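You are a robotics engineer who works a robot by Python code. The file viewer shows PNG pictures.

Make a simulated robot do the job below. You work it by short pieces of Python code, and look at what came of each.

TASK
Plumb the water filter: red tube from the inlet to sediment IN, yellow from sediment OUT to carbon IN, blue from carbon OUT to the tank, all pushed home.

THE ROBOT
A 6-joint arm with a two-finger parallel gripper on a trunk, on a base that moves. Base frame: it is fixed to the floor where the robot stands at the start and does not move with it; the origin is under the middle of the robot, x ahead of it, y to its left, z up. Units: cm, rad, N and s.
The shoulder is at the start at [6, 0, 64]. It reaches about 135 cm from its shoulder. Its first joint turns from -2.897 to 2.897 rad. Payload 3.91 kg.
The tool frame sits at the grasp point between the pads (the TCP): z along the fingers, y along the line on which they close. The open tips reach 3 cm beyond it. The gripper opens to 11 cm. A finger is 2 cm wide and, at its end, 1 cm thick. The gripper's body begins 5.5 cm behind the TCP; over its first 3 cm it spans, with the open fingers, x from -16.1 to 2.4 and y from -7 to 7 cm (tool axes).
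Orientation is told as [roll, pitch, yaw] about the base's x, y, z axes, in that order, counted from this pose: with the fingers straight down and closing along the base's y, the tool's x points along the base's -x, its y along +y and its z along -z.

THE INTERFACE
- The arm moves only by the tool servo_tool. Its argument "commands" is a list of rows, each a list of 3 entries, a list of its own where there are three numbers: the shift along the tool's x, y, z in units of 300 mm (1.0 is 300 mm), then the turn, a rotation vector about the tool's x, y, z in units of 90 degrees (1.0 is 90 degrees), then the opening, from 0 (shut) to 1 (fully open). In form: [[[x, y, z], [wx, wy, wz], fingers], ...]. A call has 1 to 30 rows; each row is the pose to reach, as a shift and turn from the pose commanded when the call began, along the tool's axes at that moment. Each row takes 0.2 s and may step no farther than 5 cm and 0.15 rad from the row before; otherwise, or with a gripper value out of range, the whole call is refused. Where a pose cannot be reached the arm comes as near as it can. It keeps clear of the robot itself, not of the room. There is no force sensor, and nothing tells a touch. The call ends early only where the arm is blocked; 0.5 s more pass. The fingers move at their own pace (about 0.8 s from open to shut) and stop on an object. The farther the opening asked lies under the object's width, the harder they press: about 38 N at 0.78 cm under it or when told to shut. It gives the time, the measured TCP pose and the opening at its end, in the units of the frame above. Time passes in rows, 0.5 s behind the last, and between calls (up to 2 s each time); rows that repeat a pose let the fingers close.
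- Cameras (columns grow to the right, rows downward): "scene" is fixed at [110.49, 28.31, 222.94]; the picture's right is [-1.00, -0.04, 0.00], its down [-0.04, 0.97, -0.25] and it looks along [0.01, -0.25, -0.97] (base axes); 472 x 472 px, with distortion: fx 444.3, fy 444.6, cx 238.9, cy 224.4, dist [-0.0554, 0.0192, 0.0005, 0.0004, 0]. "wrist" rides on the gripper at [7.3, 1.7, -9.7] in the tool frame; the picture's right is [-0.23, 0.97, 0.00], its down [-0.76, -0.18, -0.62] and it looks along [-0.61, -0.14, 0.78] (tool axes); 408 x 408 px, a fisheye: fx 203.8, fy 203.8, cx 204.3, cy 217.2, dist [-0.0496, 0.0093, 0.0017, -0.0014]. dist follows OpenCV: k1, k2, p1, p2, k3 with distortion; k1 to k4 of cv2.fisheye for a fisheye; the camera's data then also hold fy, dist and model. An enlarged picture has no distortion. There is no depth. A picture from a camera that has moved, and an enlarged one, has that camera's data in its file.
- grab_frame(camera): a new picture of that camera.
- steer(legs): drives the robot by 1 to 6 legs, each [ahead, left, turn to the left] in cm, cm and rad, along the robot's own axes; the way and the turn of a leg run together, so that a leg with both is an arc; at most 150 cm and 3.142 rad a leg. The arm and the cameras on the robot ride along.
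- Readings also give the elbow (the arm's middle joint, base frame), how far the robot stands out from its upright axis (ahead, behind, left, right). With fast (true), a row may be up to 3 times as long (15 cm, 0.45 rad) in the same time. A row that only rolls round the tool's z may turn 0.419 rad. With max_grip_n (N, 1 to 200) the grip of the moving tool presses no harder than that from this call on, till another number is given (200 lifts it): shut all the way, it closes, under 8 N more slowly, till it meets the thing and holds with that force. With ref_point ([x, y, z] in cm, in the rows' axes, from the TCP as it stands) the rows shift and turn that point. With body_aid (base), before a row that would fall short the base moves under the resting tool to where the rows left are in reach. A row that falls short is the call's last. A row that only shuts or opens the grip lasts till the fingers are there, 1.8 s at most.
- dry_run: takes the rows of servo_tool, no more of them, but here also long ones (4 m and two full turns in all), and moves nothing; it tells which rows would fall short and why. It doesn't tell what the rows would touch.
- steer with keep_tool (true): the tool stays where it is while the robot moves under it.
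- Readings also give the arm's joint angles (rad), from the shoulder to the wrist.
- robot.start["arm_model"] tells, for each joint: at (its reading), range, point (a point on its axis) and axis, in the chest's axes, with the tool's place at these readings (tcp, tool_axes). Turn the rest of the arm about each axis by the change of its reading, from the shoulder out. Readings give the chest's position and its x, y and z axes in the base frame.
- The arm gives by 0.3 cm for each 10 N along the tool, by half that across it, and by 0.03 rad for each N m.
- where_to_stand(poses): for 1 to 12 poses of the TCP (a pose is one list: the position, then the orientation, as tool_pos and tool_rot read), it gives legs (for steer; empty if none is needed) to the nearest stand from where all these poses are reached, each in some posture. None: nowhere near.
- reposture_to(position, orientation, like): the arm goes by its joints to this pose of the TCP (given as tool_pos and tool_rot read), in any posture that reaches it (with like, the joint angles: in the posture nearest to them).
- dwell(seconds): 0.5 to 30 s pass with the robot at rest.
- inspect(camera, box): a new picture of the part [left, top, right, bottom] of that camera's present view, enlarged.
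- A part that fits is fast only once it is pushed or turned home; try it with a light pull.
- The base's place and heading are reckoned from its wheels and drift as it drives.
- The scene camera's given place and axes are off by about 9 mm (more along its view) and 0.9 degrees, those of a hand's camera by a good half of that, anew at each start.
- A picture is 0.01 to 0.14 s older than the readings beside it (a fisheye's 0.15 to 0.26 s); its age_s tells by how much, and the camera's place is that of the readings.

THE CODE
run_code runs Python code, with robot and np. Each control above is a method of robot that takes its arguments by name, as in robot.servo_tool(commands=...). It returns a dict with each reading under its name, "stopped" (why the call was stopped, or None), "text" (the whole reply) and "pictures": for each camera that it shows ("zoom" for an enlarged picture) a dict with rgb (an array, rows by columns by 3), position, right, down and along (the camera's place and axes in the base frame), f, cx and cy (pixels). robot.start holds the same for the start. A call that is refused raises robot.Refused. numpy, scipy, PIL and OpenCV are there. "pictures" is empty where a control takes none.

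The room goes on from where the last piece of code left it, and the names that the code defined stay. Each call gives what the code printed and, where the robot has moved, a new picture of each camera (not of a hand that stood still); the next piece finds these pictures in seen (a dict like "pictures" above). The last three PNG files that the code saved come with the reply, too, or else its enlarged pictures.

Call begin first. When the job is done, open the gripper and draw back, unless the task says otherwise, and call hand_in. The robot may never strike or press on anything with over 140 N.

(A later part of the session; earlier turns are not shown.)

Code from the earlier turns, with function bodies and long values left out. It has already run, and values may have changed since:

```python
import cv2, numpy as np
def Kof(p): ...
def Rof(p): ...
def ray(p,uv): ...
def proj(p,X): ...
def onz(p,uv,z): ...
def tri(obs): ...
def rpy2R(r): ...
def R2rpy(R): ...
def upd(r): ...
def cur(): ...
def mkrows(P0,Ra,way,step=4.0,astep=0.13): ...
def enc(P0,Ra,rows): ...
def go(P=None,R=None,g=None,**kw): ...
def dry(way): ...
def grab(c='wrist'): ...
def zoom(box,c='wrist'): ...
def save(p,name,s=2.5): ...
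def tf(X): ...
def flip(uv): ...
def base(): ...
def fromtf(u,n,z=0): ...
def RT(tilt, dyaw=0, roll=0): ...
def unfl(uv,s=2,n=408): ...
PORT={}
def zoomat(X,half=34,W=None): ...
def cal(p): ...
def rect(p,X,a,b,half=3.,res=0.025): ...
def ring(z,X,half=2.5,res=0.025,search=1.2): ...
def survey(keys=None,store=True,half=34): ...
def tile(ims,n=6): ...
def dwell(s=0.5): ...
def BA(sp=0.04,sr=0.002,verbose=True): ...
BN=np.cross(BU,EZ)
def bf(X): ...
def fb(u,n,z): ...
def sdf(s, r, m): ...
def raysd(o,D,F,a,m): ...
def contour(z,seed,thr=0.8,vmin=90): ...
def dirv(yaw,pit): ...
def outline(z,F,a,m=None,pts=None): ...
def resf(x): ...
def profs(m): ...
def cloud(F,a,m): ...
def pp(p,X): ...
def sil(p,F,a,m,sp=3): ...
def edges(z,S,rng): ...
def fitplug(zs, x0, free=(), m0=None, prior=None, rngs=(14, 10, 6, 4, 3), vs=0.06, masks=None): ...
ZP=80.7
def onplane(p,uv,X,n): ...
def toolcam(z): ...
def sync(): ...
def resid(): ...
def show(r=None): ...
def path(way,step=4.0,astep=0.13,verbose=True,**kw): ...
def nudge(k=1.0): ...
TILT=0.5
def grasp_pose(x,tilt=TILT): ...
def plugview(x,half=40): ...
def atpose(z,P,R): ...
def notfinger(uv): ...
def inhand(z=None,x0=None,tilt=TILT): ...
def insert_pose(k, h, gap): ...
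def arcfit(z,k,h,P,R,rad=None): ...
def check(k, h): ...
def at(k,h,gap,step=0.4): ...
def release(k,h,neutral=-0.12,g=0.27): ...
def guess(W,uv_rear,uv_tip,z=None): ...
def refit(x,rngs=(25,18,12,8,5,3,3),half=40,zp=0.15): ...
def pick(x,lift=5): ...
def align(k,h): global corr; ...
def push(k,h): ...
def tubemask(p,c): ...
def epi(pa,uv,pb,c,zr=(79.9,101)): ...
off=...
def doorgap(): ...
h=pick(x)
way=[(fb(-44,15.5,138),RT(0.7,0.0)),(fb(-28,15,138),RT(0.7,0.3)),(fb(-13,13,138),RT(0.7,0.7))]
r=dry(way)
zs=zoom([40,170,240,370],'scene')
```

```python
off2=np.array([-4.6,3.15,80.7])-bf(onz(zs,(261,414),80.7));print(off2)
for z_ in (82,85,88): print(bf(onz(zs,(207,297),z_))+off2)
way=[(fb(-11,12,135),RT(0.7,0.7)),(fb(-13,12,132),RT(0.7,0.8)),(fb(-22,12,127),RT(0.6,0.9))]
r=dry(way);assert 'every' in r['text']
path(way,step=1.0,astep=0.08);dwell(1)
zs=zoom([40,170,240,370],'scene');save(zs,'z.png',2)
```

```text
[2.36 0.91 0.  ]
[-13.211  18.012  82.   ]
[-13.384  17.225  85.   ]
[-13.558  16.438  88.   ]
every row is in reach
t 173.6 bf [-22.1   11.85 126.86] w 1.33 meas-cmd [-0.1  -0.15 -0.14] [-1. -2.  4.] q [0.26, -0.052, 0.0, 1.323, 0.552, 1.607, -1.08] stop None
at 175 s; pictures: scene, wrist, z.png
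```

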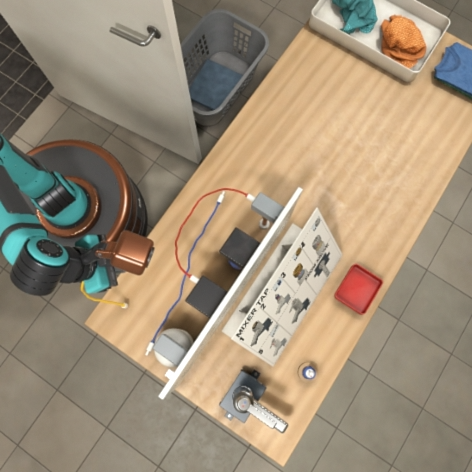

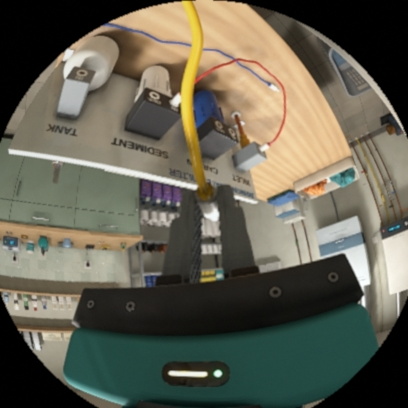

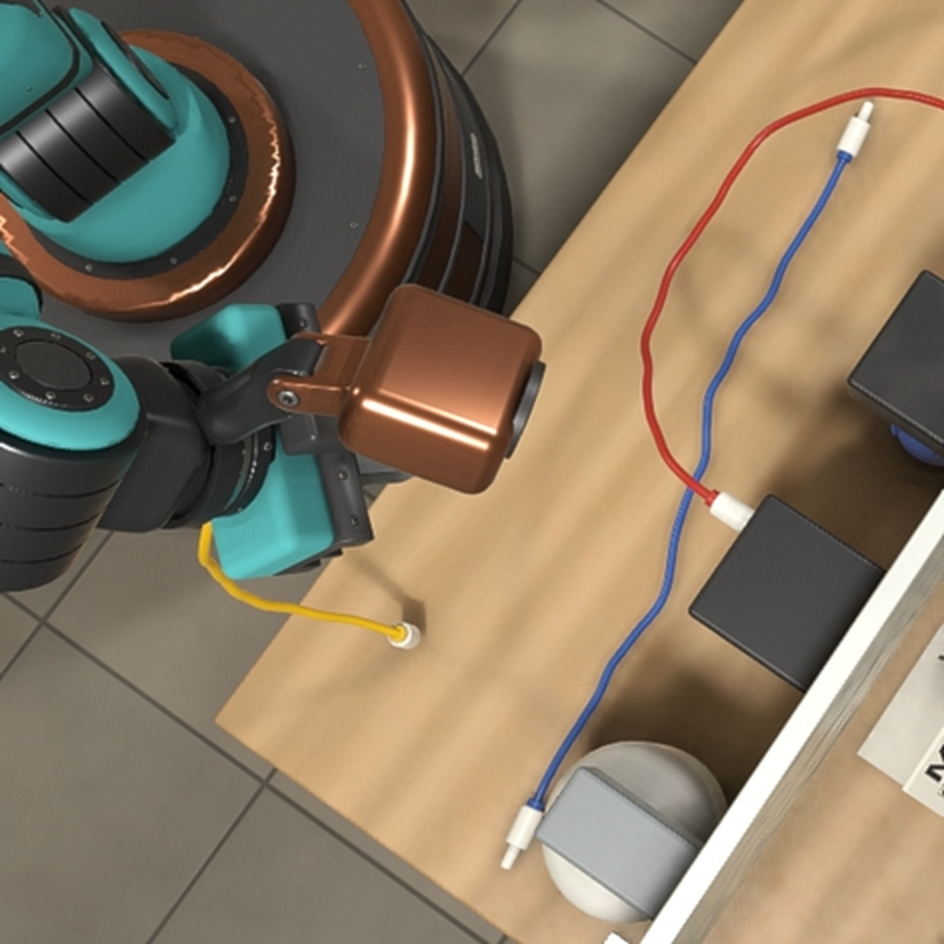

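```python
way=[(fb(-36,13,119),RT(0.5,0.9)),(fb(-44,13,109),RT(0.5,0.7))]
r=dry(way);assert 'every' in r['text']
path(way,step=1.2,astep=0.08);dwell(1)
zs=zoom([40,170,240,370],'scene');save(zs,'z.png',2)
```

```text
every row is in reach
t 181.2 bf [-43.91  12.99 109.06] w 1.33 meas-cmd [ 0.09 -0.01  0.06] [-5. -1.  3.] q [-0.222, -0.154, 0.0, 1.737, 0.257, 1.124, -0.555] stop None
at 182 s; pictures: scene, wrist, z.png
```

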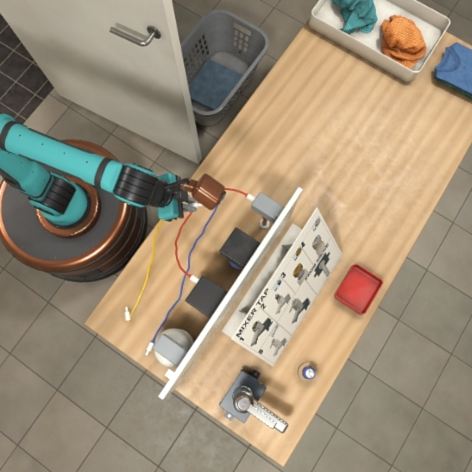

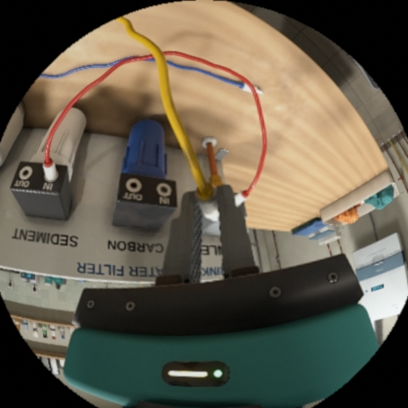

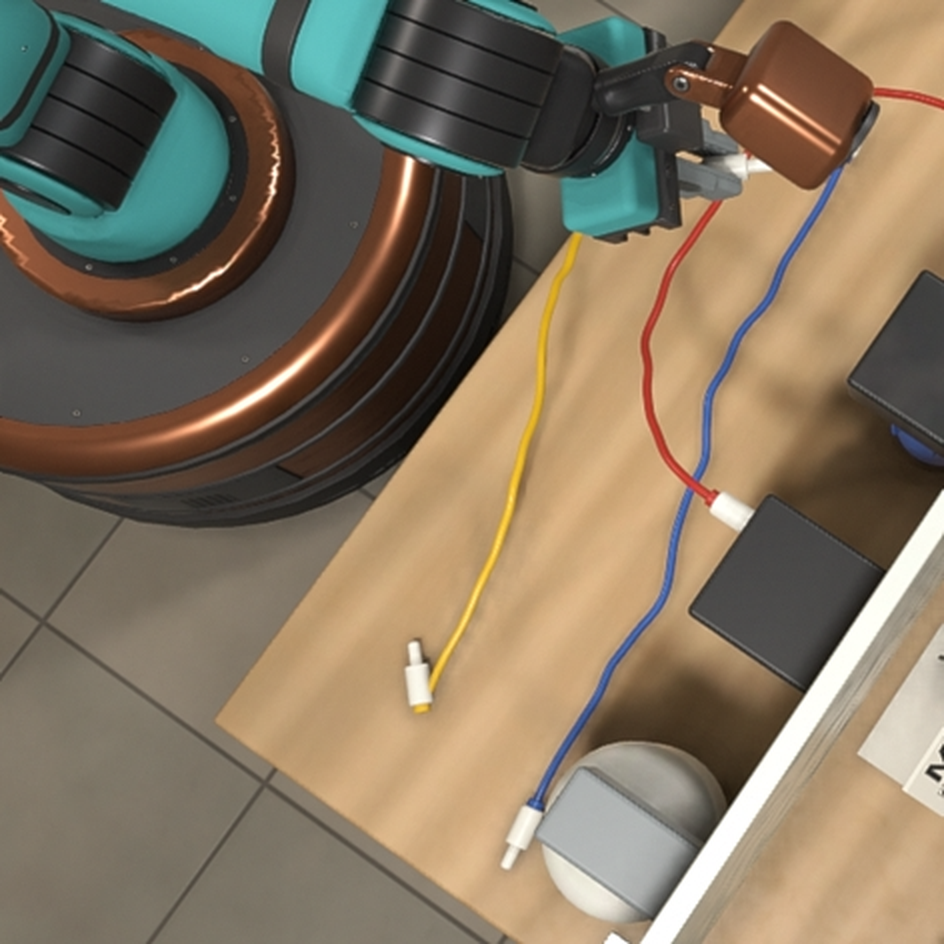

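```python
go(fb(-53,14,110),RT(0.5,0.7),step=0.8);dwell(1)
zs=zoom([80,210,200,330],'scene');save(zs,'z.png',2)
```

```text
t 184.9 bf [-53.15  14.1  109.9 ] w 1.33 meas-cmd [-0.15  0.1  -0.1 ] [-3.  1.  4.] q [-0.396, -0.124, 0.0, 1.691, 0.171, 1.101, -0.36] stop None
at 186 s; pictures: scene, wrist, z.png
```

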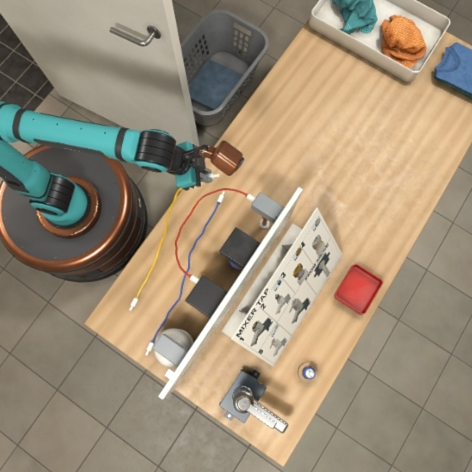

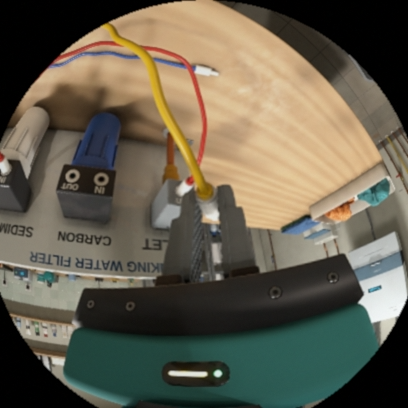

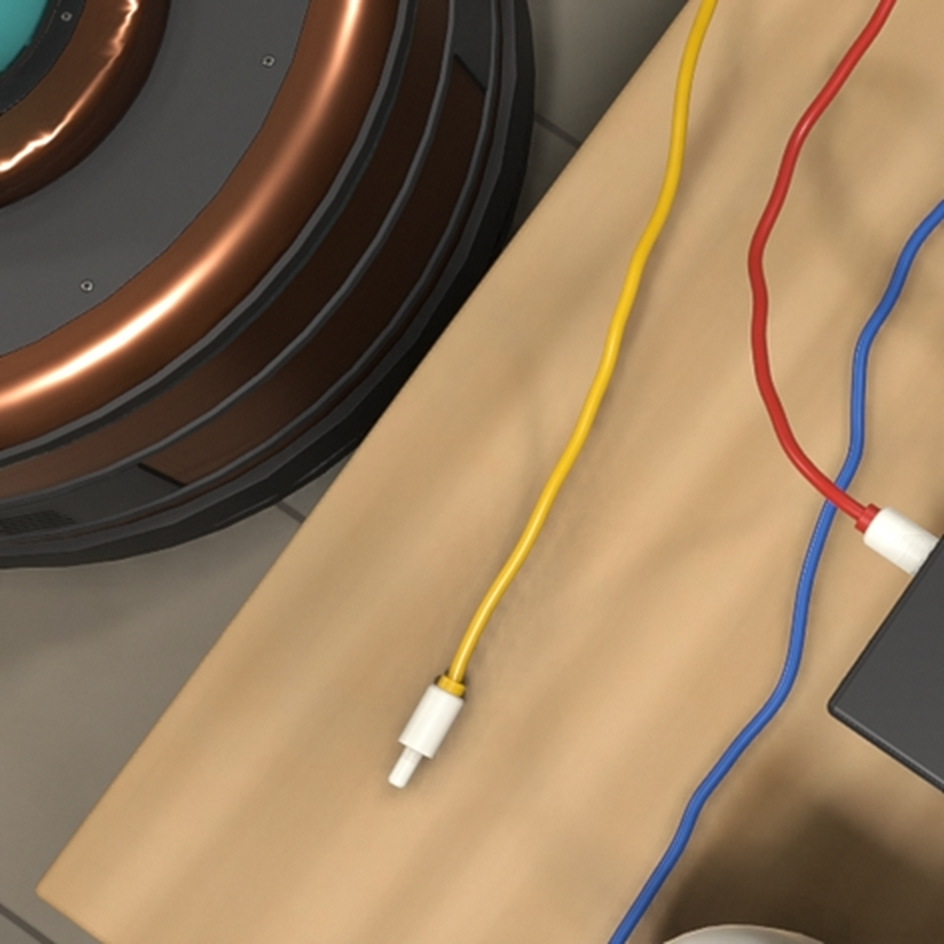

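```python
Pi,Ri=insert_pose('cin',h,5.6)
path([(fb(-48,11,105),RT(TILT,0.15)),(Pi,Ri)],step=1.0,astep=0.07)
h,d=align('cin',h)
```

```text
t 189.3 bf [-45.57   8.29 100.6 ] w 1.33 meas-cmd [ 0.06  0.08 -0.08] [-1.  5.  9.] q [-0.351, -0.072, 0.0, 1.808, -0.187, 0.955, 0.398] stop None
fit [-0.069 -2.64  -2.355 -0.004  0.026] sd [0.02  0.084 0.042 0.006 0.008] {} med 0.12 inl 1.00 [ 0. -0.  0.]
gap cmd 3.6 t 191.5 bf [-45.8    6.05 100.73] w 1.33 meas-cmd [-0.17 -0.13  0.02] [-0. -3.  3.] q [-0.34, -0.038, 0.0, 1.77, -0.176, 0.96, 0.391] stop None
arc [0.081 0.039] n 43 med 0.16
tip-port [-0.081  1.871 -0.039]
gap cmd 2.1 t 193.1 bf [-45.81   4.72 100.67] w 1.33 meas-cmd [-0.24  0.04 -0.07] [-0. -3.  3.] q [-0.332, -0.014, 0.0, 1.745, -0.171, 0.96, 0.38] stop None
arc [0.115 0.019] n 35 med 0.12
tip-port [-0.059  0.537  0.008]
at 193 s; pictures: scene, wrist, t.png
```

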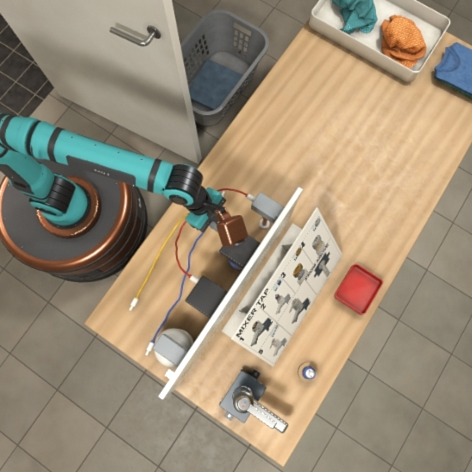

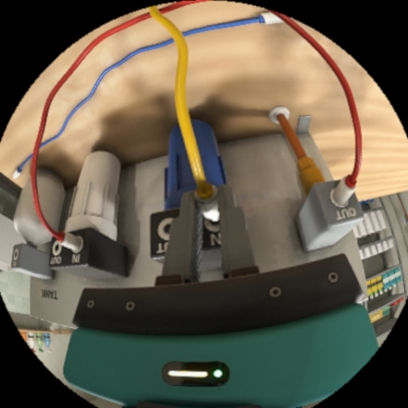

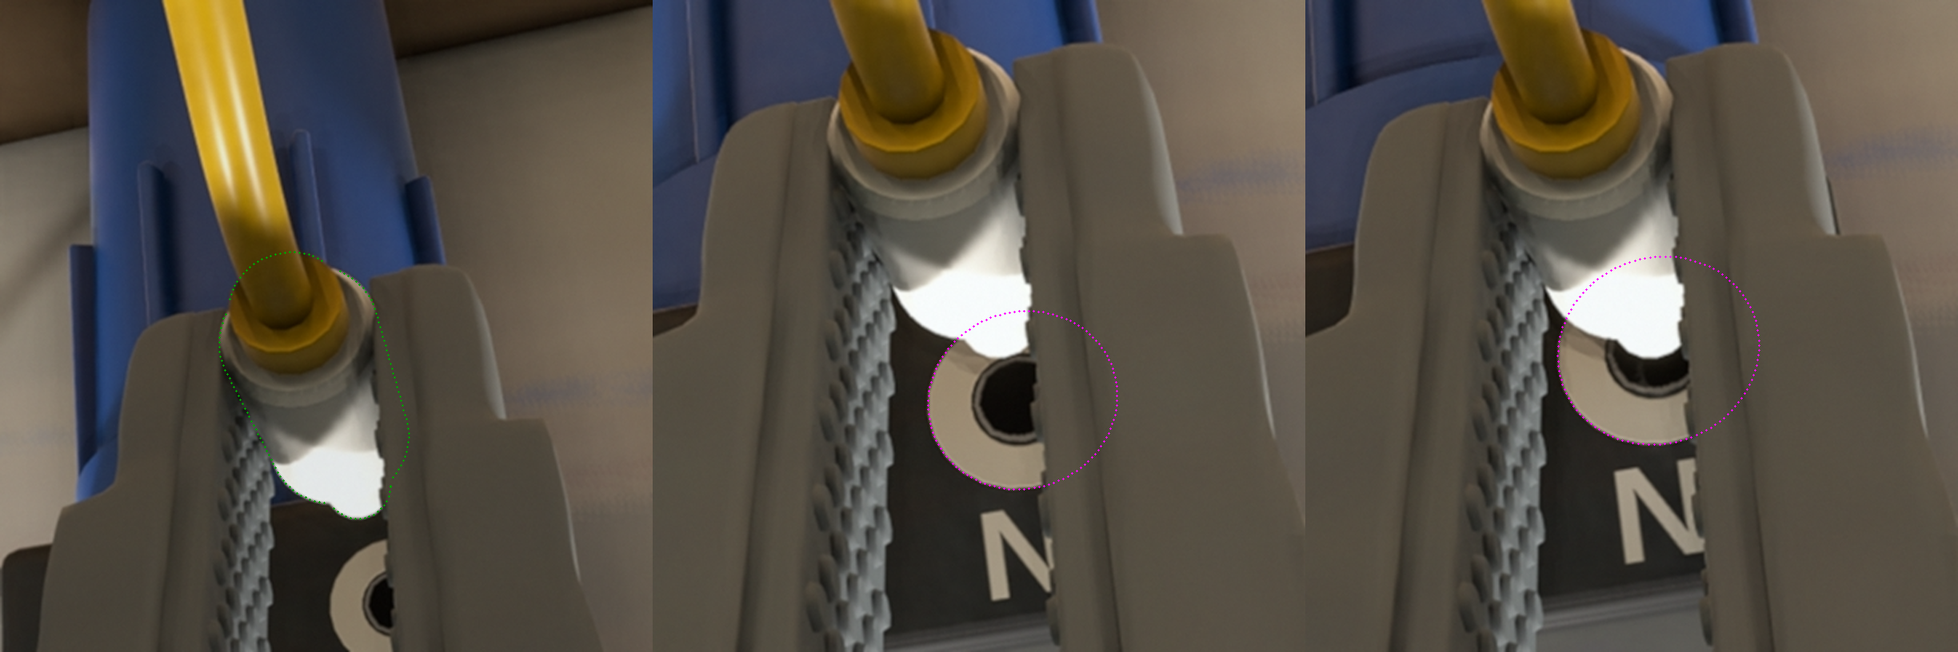

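```python
push('cin',h)
```

```text
gap cmd 0.8 t 194.8 bf [-45.69   3.56 100.63] w 1.33 meas-cmd [-0.16  0.18 -0.1 ] [-5.  0. -0.] q [-0.323, 0.005, 0.0, 1.724, -0.166, 0.965, 0.37] stop None
gap cmd 0.1 t 196.5 bf [-45.54   2.99 100.72] w 1.33 meas-cmd [-0.    0.31 -0.01] [-10.  -3.   3.] q [-0.319, 0.017, 0.0, 1.71, -0.161, 0.972, 0.363] stop None
arc [0.087 0.012] n 20 med 0.17
tip-port [ 0.005 -1.189  0.01 ]
gap cmd -0.45 t 197.9 bf [-45.71   2.44 100.7 ] w 1.33 meas-cmd [-0.17  0.31 -0.03] [-13.   0.   2.] q [-0.318, 0.026, 0.0, 1.7, -0.161, 0.976, 0.361] stop None
arc [0.086 0.04 ] n 13 med 0.13
tip-port [ 0.006 -1.738 -0.017]
gap cmd 0.15 t 199.3 bf [-45.7    2.48 100.65] w 1.33 meas-cmd [-0.16 -0.25 -0.08] [ 4. -2.  4.] q [-0.319, 0.016, 0.0, 1.712, -0.166, 0.955, 0.367] stop None
arc [0.078 0.048] n 13 med 0.13
tip-port [ 0.014 -1.699 -0.026]
at 199 s; pictures: scene, wrist, t.png
```

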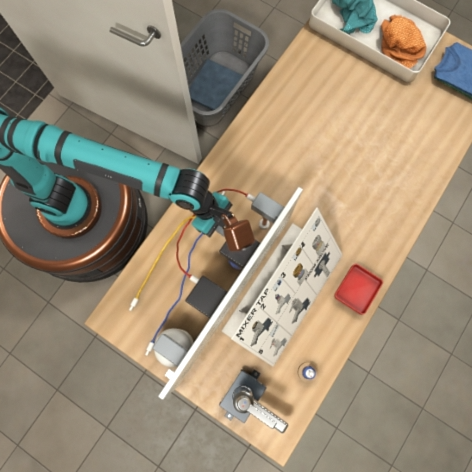

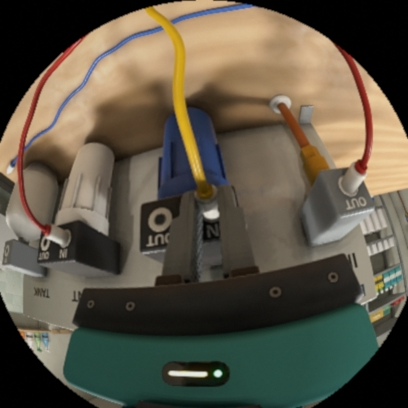

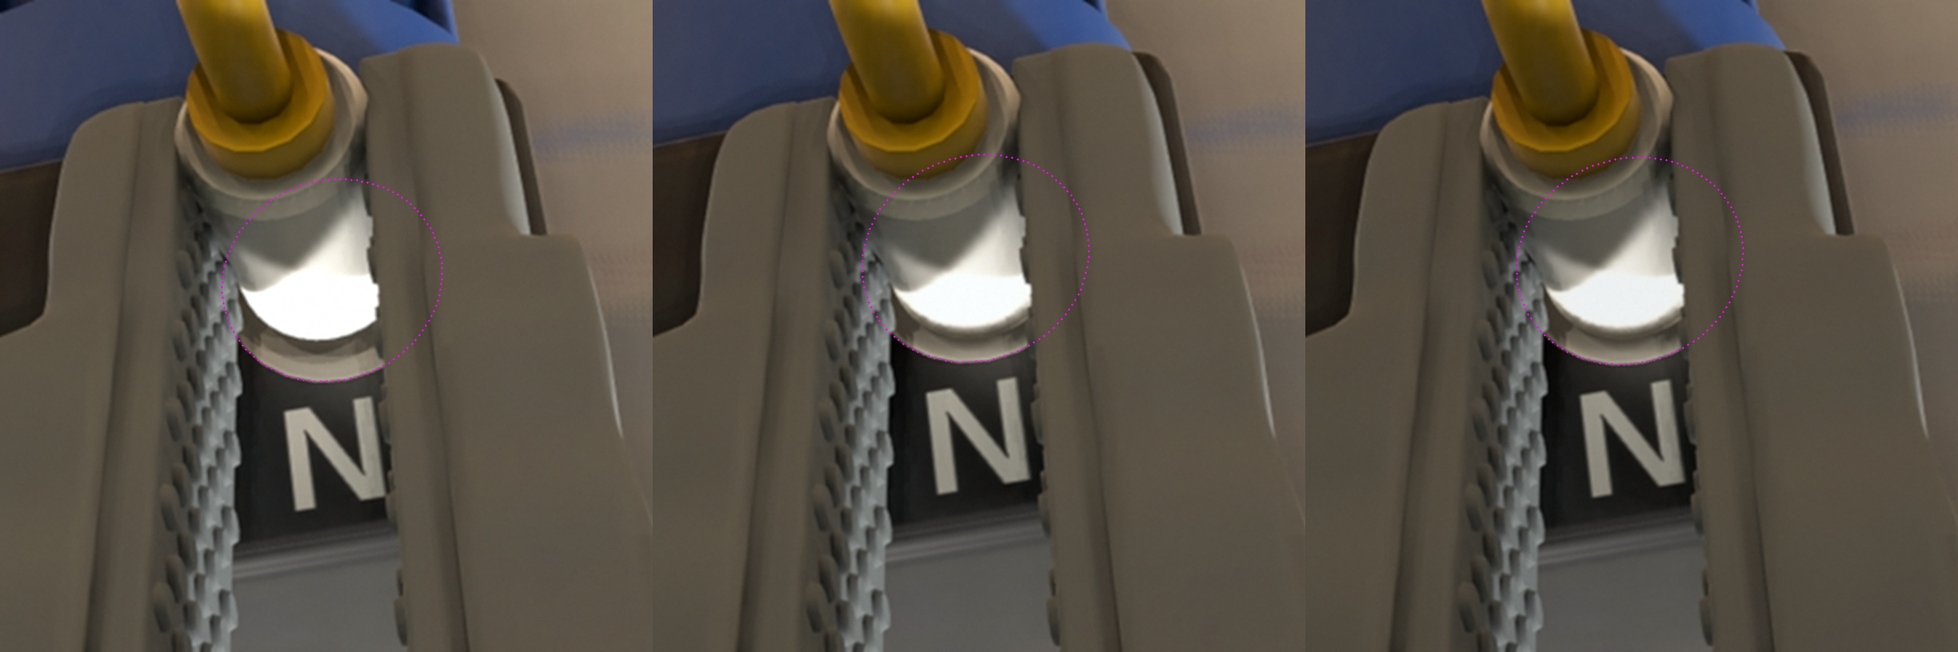

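```python
release('cin',h,-0.12)
go(fb(-22,20,110),RT(0.2),0.32);dwell()
Wa=grab();save(Wa['rgb'][::-1,::-1].copy(),'w1.png')
```

```text
gap cmd -0.12 t 200.3 bf [-45.7    2.47 100.66] w 1.33 meas-cmd [-0.17  0.01 -0.07] [-2. -1.  1.] q [-0.319, 0.019, 0.0, 1.709, -0.166, 0.962, 0.367] stop None
t 201.1 bf [-45.72   2.42 100.73] w 2.94 meas-cmd [-0.18 -0.04 -0.  ] [-2.  1.  0.] q [-0.319, 0.021, 0.0, 1.705, -0.166, 0.965, 0.365] stop None
t 203.5 bf [-45.73   7.36 107.67] w 2.94 meas-cmd [-0.19 -0.1  -0.06] [-2.  1.  0.] q [-0.347, -0.059, 0.0, 1.667, -0.168, 1.087, 0.374] stop None
t 205.6 bf [-22.    20.08 109.9 ] w 3.55 meas-cmd [ 0.    0.08 -0.1 ] [ 1. -1. -1.] q [0.103, -0.223, 0.0, 1.744, 0.024, 1.421, -0.115] stop None
at 206 s; pictures: scene, wrist, w1.png
```

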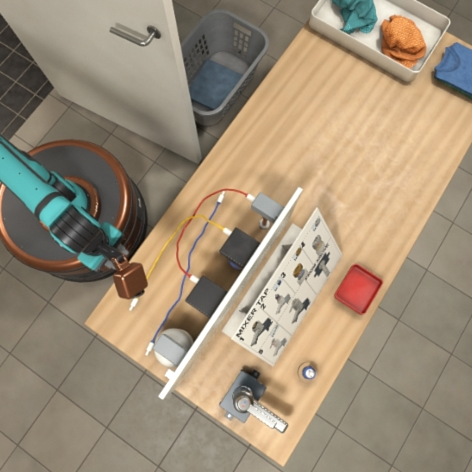

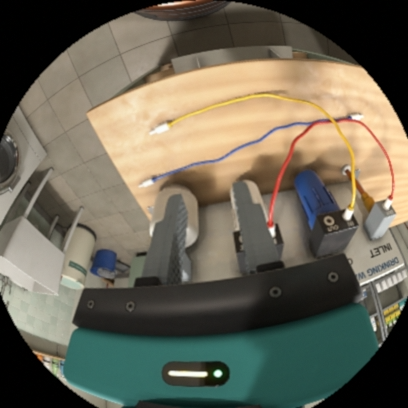

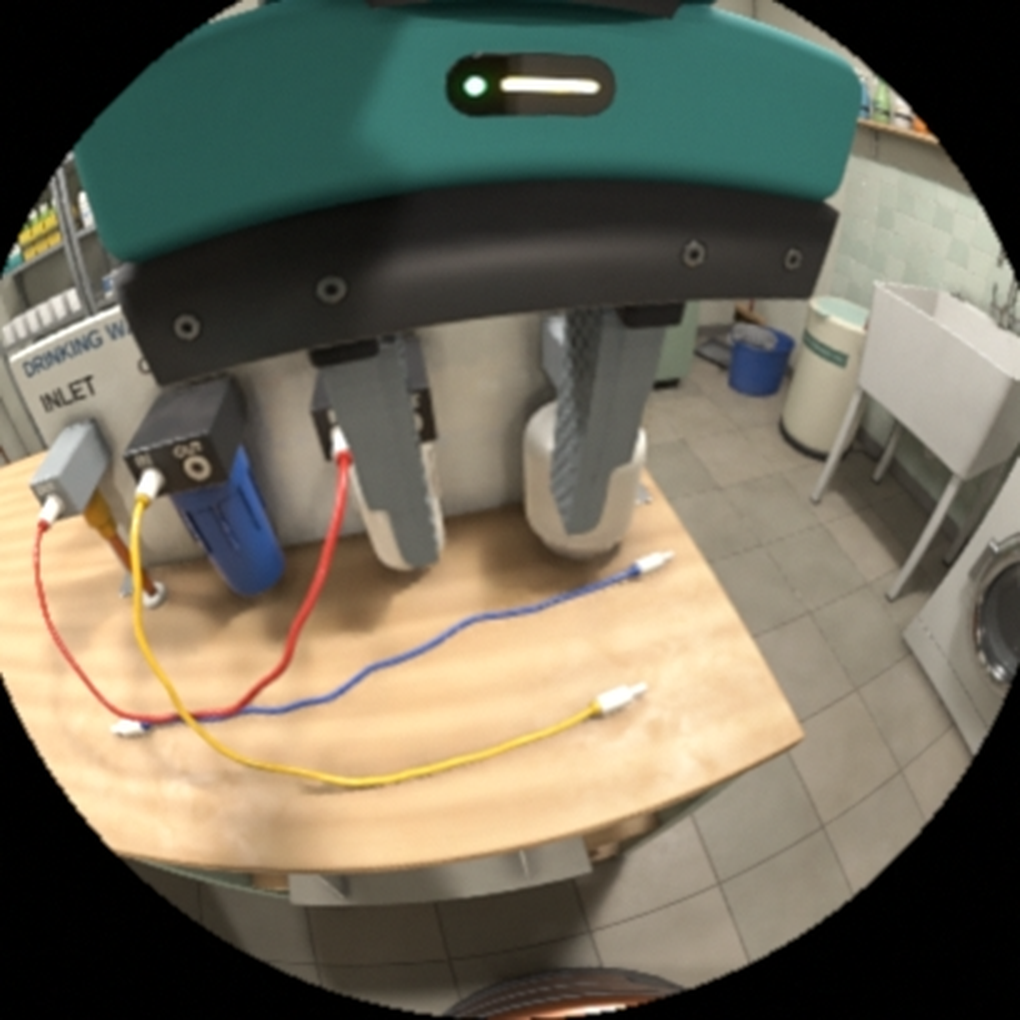

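```python
x=guess(Wa,flip((593,709)),flip((646,687)));print(x)
Pg,Rg=grasp_pose(x)
path([(fb(-16,20,103),RT(TILT,x[3]*0.8),0.32),(Pg+[0,0,9],Rg)]);dwell()
x,i0=refit(x);save(i0,'t0.png',1)
assert abs(x[2]-ZP)<0.3
h=pick(x)
```

```text
len 4.702728697656771
[-12.11   15.7    80.7    -1.467   0.   ]
t 209.2 bf [-14.79  16.07  92.22] w 3.55 meas-cmd [-0.04  0.09  0.06] [ 2. -2.  3.] q [0.038, -0.091, 0.0, 1.986, -0.527, 1.21, 1.597] stop None
fit [-12.34   15.275  80.701  -1.459   0.008] sd [0.07  0.008 0.077 0.005 0.014] {} med 0.21 inl 0.99 [-0.  0.  0.]
t 210.7 bf [-15.12  15.64  85.58] w 3.55 meas-cmd [-0.15  0.07 -0.08] [-2. -3.  1.] q [0.031, -0.049, 0.0, 2.068, -0.557, 1.107, 1.667] stop None
fit [-12.349  15.434  80.605  -1.46    0.004] sd [0.057 0.006 0.035 0.003 0.007] {} med 0.20 inl 0.97 [-0.  0. -0.]
t 211.9 bf [-15.    15.64  83.02] w 3.58 meas-cmd [-0.02 -0.09 -0.14] [-2. -3.  2.] q [0.035, -0.033, 0.0, 2.101, -0.571, 1.063, 1.693] stop None
t 213.0 bf [-15.02  15.73  83.2 ] w 1.38 meas-cmd [-0.04  0.    0.04] [-4. -3.  1.] q [0.035, -0.035, 0.0, 2.103, -0.569, 1.063, 1.693] stop None
t 214.8 bf [-15.05  15.84  88.21] w 1.37 meas-cmd [-0.06  0.11  0.05] [-4. -3.  1.] q [0.033, -0.066, 0.0, 2.039, -0.543, 1.147, 1.635] stop None
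fit [-0.097 -2.678 -2.331  0.001 -0.002] sd [0.023 0.094 0.046 0.006 0.009] {} med 0.23 inl 0.82 [-0.  0.  0.]
at 215 s; pictures: scene, wrist, t0.png, t.png
```

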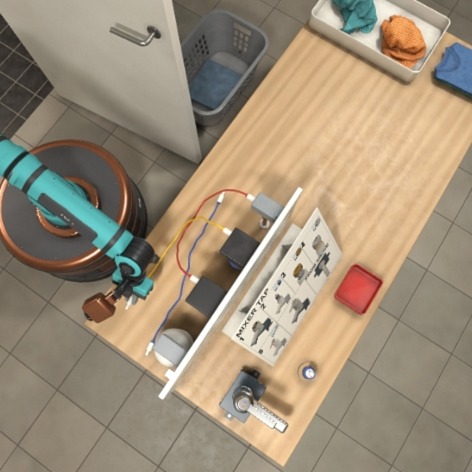

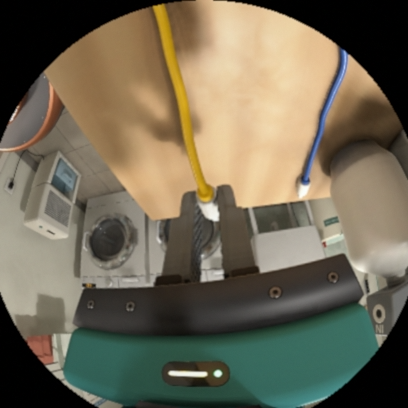

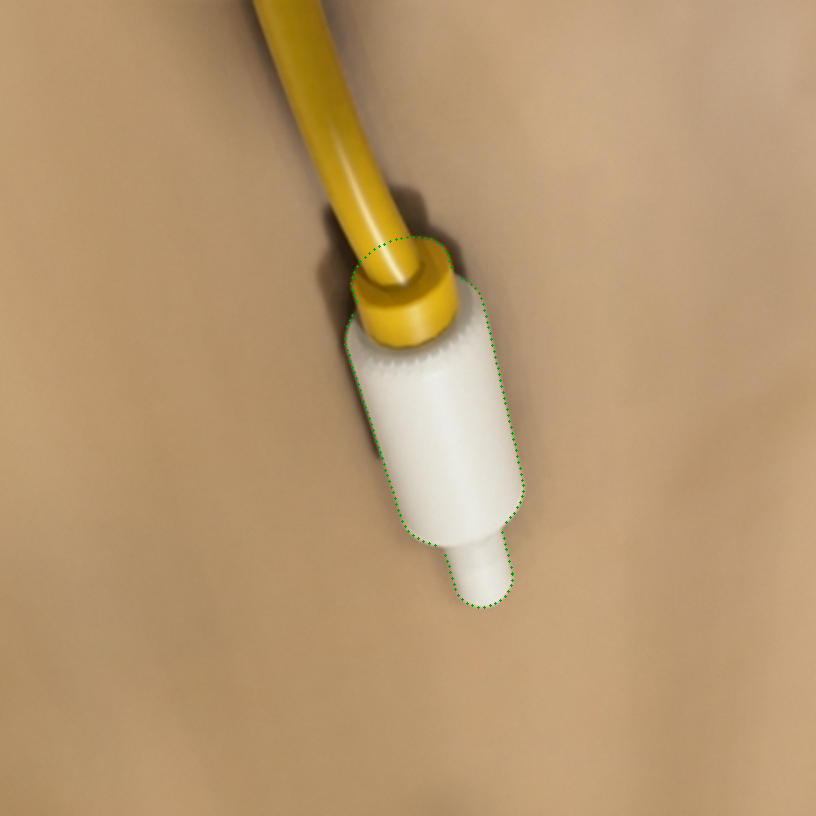

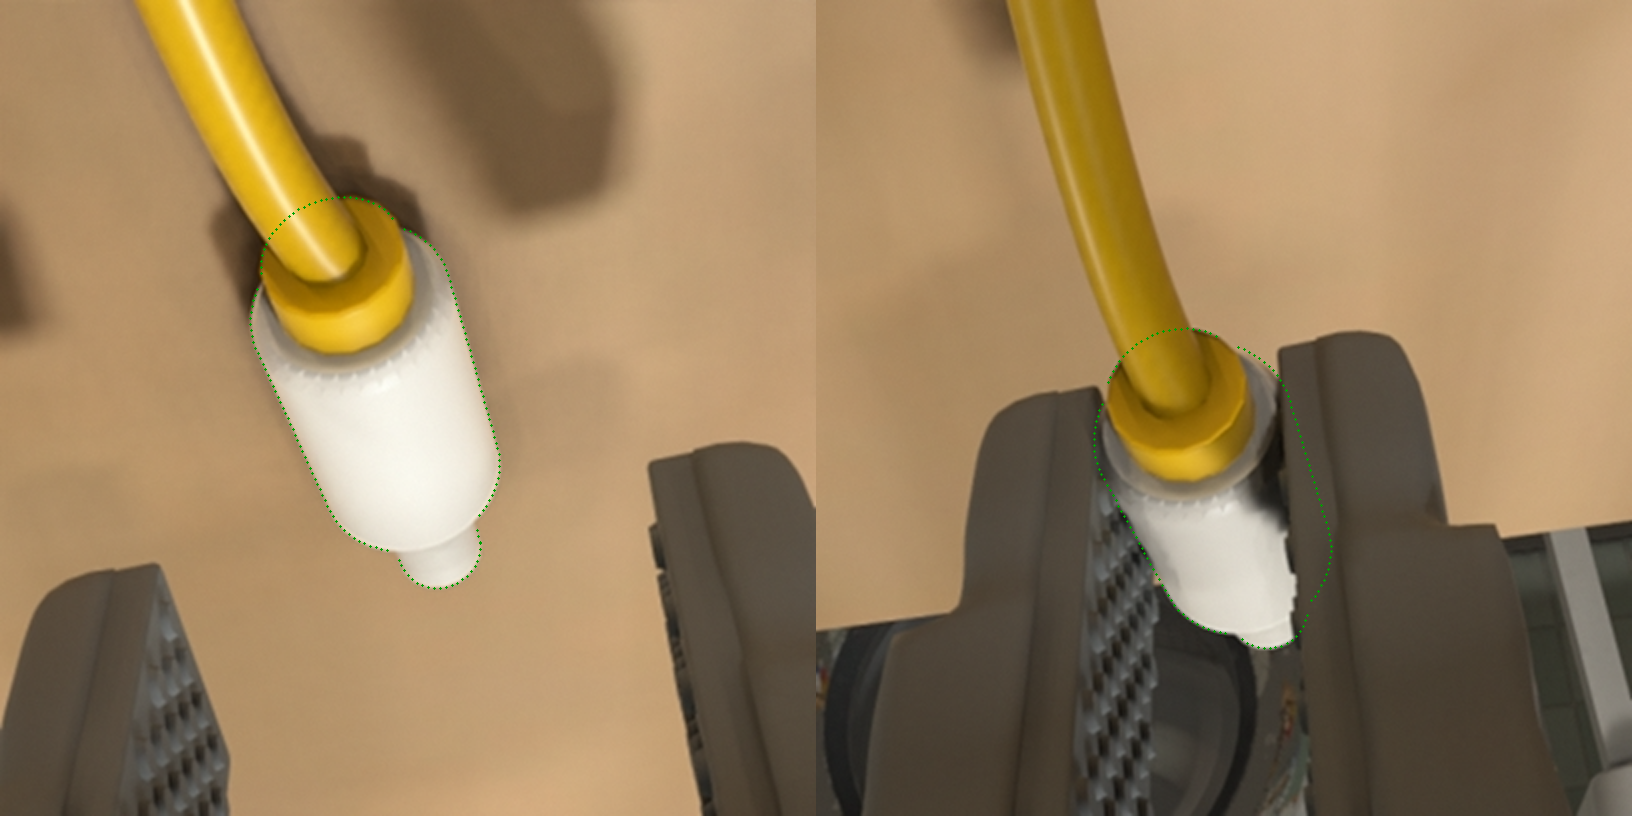

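```python
Pi,Ri=insert_pose('sout',h,5.6)
path([(fb(-17,18,98),RT(TILT,-1.0)),(fb(-22,15,101.5),RT(TILT,-0.15)),(Pi,Ri)],step=2.0,astep=0.08)
h,d=align('sout',h)
```

```text
t 220.0 bf [-24.73   8.34 100.6 ] w 1.38 meas-cmd [-0.03  0.07 -0.01] [-0. -2. -2.] q [0.035, -0.131, 0.0, 1.869, 0.028, 0.897, -0.056] stop None
fit [-0.086 -2.704 -2.344 -0.003 -0.001] sd [0.022 0.093 0.045 0.007 0.009] {} med 0.31 inl 0.89 [-0.  0.  0.]
gap cmd 3.6 t 222.0 bf [-24.72   6.3  100.63] w 1.38 meas-cmd [-0.02  0.01  0.  ] [ 0. -0. -6.] q [0.035, -0.098, 0.0, 1.836, 0.028, 0.899, -0.058] stop None
arc [-0.057 -0.049] n 36 med 0.13
tip-port [0.057 2.007 0.049]
gap cmd 2.1 t 223.9 bf [-24.69   4.82 100.64] w 1.38 meas-cmd [0.06 0.03 0.05] [ 0. -1. -3.] q [0.031, -0.073, 0.0, 1.813, 0.028, 0.897, -0.054] stop None
arc [-0.031 -0.036] n 35 med 0.11
tip-port [-0.009  0.526  0.002]
at 224 s; pictures: scene, wrist, t.png
```

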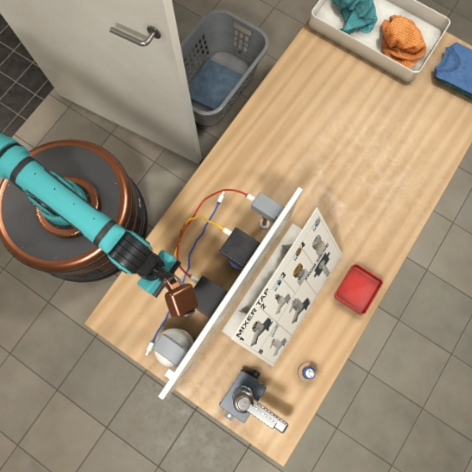

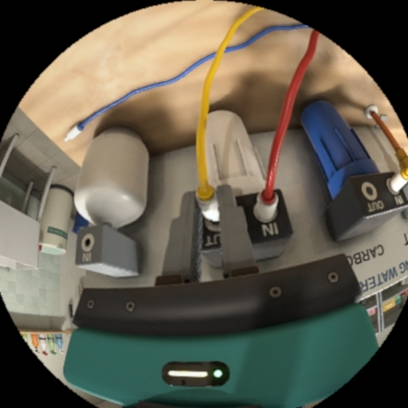

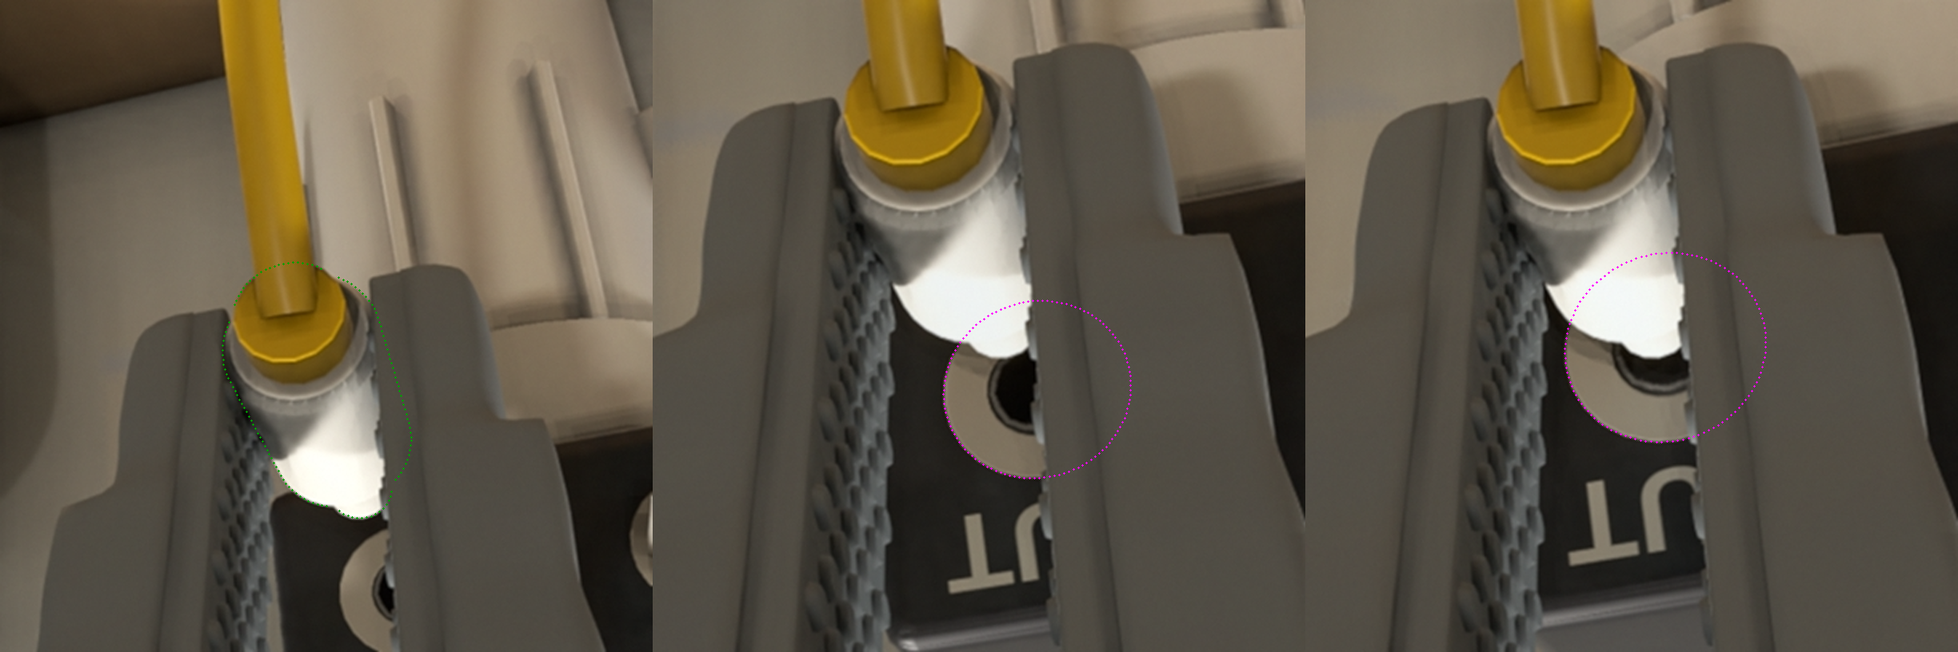

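```python
push('sout',h)
```

```text
gap cmd 0.8 t 225.8 bf [-24.69   3.48 100.75] w 1.38 meas-cmd [ 0.05 -0.02  0.16] [-2. -3. -0.] q [0.031, -0.051, 0.0, 1.789, 0.028, 0.902, -0.054] stop None
gap cmd 0.1 t 227.5 bf [-24.75   3.11 100.69] w 1.38 meas-cmd [-0.01  0.31  0.1 ] [-11.  -1.  -1.] q [0.031, -0.04, 0.0, 1.775, 0.026, 0.915, -0.054] stop None
arc [-0.03  -0.068] n 20 med 0.11
tip-port [-0.005 -1.187  0.032]
gap cmd -0.45 t 228.8 bf [-24.77   2.73 100.69] w 1.38 meas-cmd [-0.03  0.48  0.1 ] [-15.  -2.  -3.] q [0.03, -0.03, 0.0, 1.766, 0.024, 0.918, -0.051] stop None
arc [-0.017 -0.093] n 15 med 0.18
tip-port [-0.018 -1.571  0.057]
gap cmd 0.15 t 230.1 bf [-24.85   2.8  100.64] w 1.38 meas-cmd [-0.11 -0.05  0.05] [ 1. -0. -2.] q [0.031, -0.038, 0.0, 1.777, 0.026, 0.899, -0.052] stop None
arc [-0.017 -0.099] n 16 med 0.15
tip-port [-0.018 -1.498  0.063]
at 230 s; pictures: scene, wrist, t.png
```

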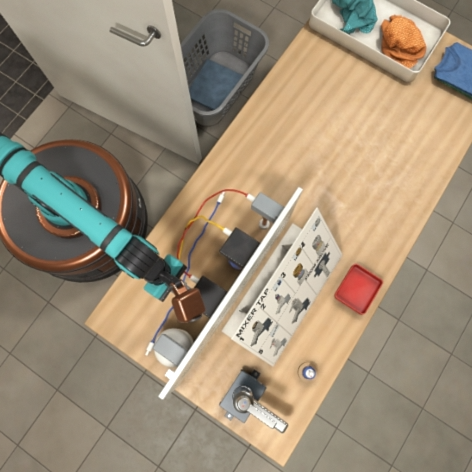

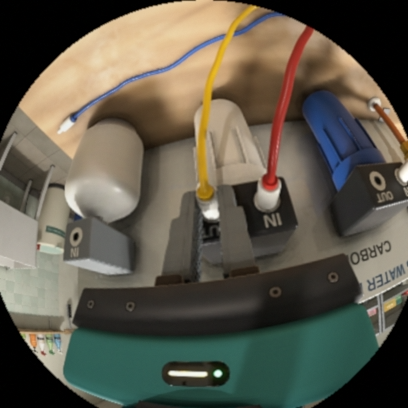

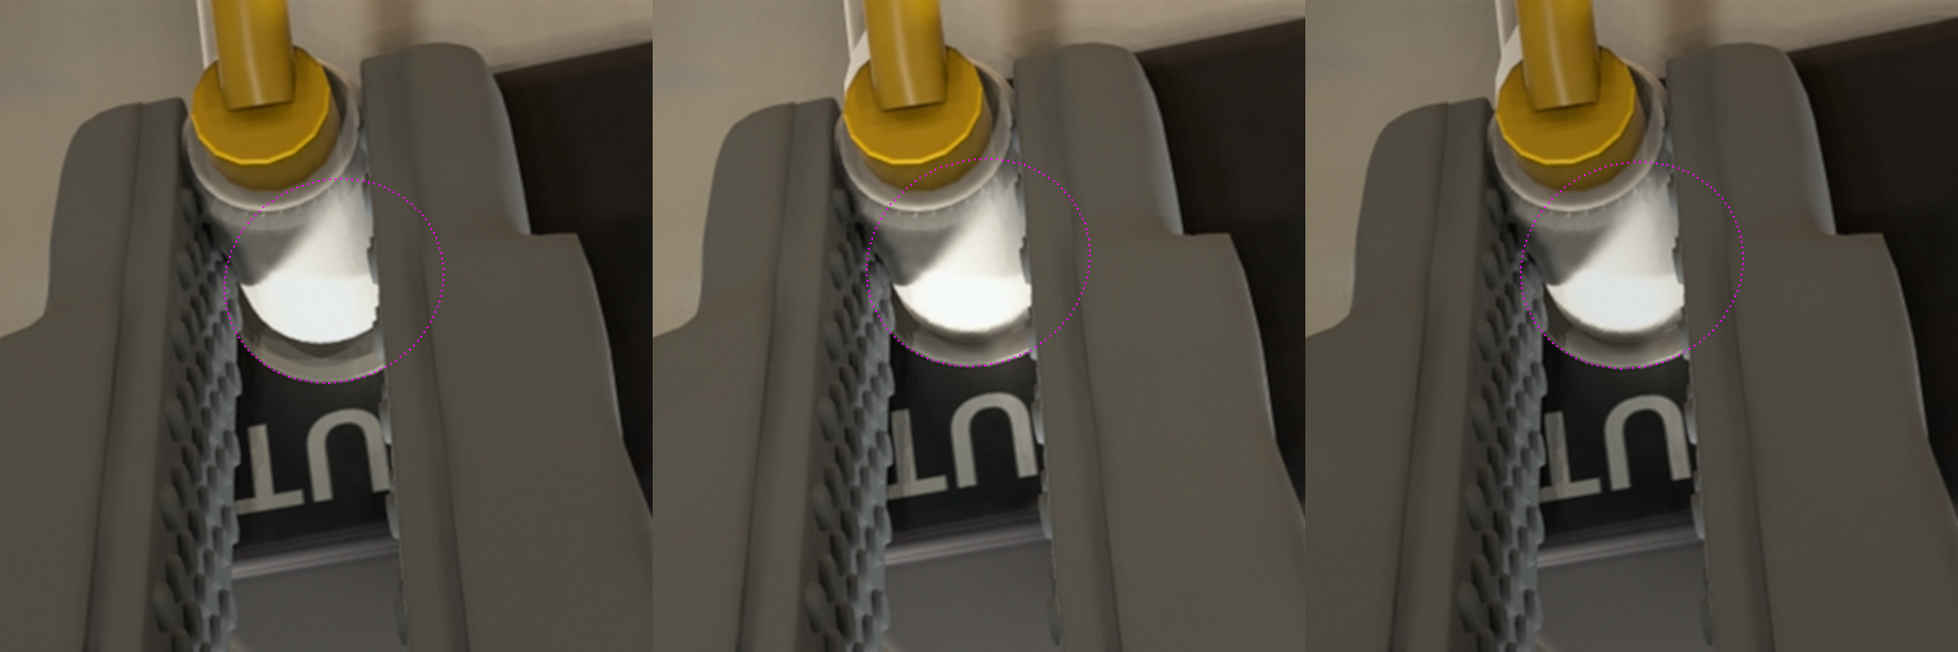

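```python
ims=[]
for g in (-0.55,0.45,0.0):
    at('sout',h,g,0.2);d,i=check('sout',h);ims.append(i)
save(np.hstack(ims),'t.png',0.8)
```

```text
gap cmd -0.55 t 231.6 bf [-24.76   2.62 100.7 ] w 1.38 meas-cmd [-0.02  0.47  0.11] [-14.   1.  -3.] q [0.03, -0.03, 0.0, 1.766, 0.024, 0.918, -0.051] stop None
arc [-0.037 -0.049] n 15 med 0.12
tip-port [ 0.003 -1.679  0.013]
gap cmd 0.45 t 233.3 bf [-24.69   2.75 100.54] w 1.37 meas-cmd [ 0.05 -0.4  -0.05] [11. -1. -2.] q [0.031, -0.045, 0.0, 1.785, 0.03, 0.887, -0.058] stop None
arc [-0.037 -0.046] n 20 med 0.16
tip-port [ 0.002 -1.55   0.01 ]
gap cmd 0.0 t 234.6 bf [-24.7    2.74 100.59] w 1.37 meas-cmd [ 0.04  0.05 -0.  ] [ 0. -1. -2.] q [0.031, -0.038, 0.0, 1.777, 0.026, 0.901, -0.052] stop None
arc [-0.04  -0.043] n 20 med 0.14
tip-port [ 0.005 -1.553  0.007]
at 235 s; pictures: scene, wrist, t.png
```

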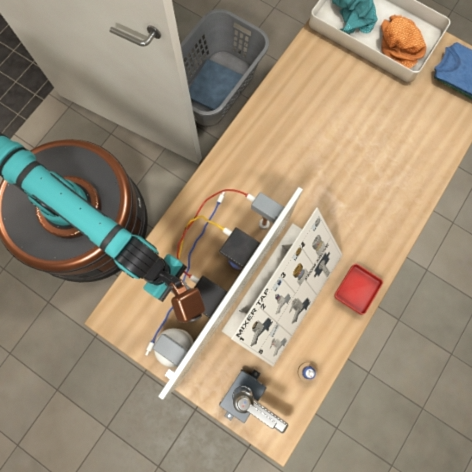

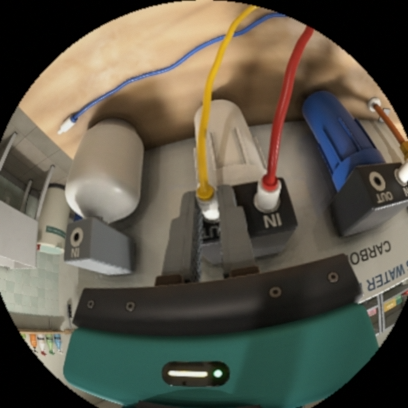

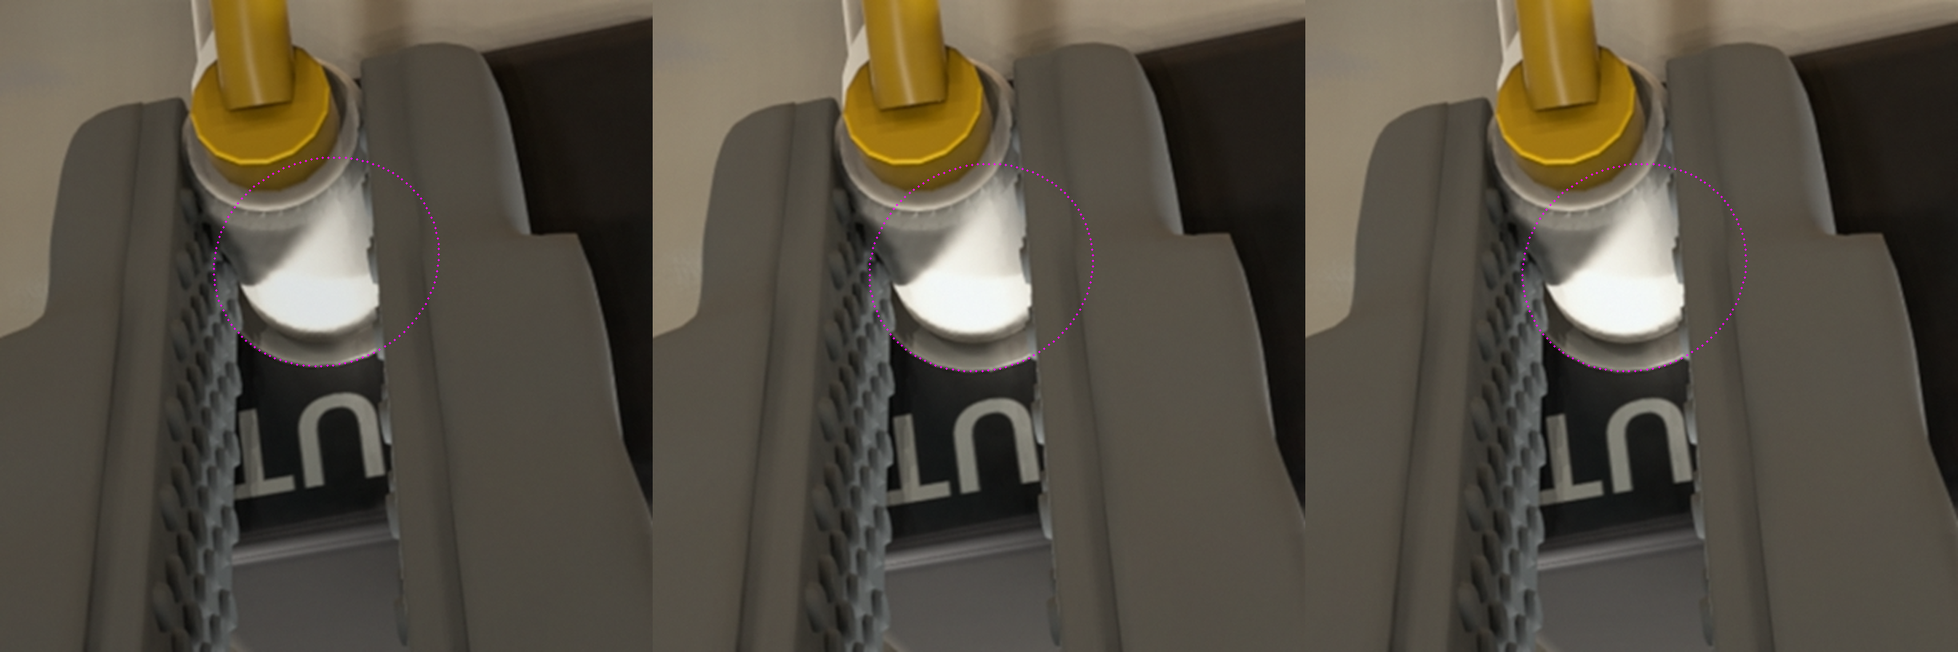

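```python
at('sout',h,-0.45,0.2)
release('sout',h,-0.1)
go(fb(-20,10,106),RT(0.3,1.2),1.0);dwell()
Wa=grab();save(Wa['rgb'][::-1,::-1].copy(),'w1.png')
zz=[zoomat(PORT[k]+BN,34,cal(Wa)) for k in ('sout','sin','cin')]
save(np.hstack([z['rgb'][::-1,::-1] for z in zz]),'t.png',1.6)
```

```text
gap cmd -0.45 t 236.1 bf [-24.8    2.72 100.69] w 1.37 meas-cmd [-0.05  0.47  0.1 ] [-12.   1.  -1.] q [0.03, -0.031, 0.0, 1.768, 0.026, 0.913, -0.052] stop None
gap cmd -0.1 t 237.2 bf [-24.79   2.74 100.66] w 1.37 meas-cmd [-0.04  0.14  0.07] [-2. -3. -2.] q [0.031, -0.037, 0.0, 1.775, 0.028, 0.902, -0.054] stop None
t 237.9 bf [-24.77   2.49 100.71] w 2.95 meas-cmd [-0.03 -0.1   0.12] [-3. -2. -2.] q [0.031, -0.035, 0.0, 1.773, 0.028, 0.904, -0.054] stop None
t 240.1 bf [-24.71   7.63 107.61] w 2.95 meas-cmd [0.03 0.03 0.02] [-1. -2. -2.] q [0.033, -0.122, 0.0, 1.733, 0.026, 1.03, -0.054] stop None
t 243.3 bf [-20.1    9.99 105.97] w 11.01 meas-cmd [-0.1  -0.01 -0.03] [ 2. -2.  1.] q [0.208, -0.014, 0.0, 1.625, 0.302, 1.484, -1.442] stop None
at 244 s; pictures: scene, wrist, w1.png, t.png
```

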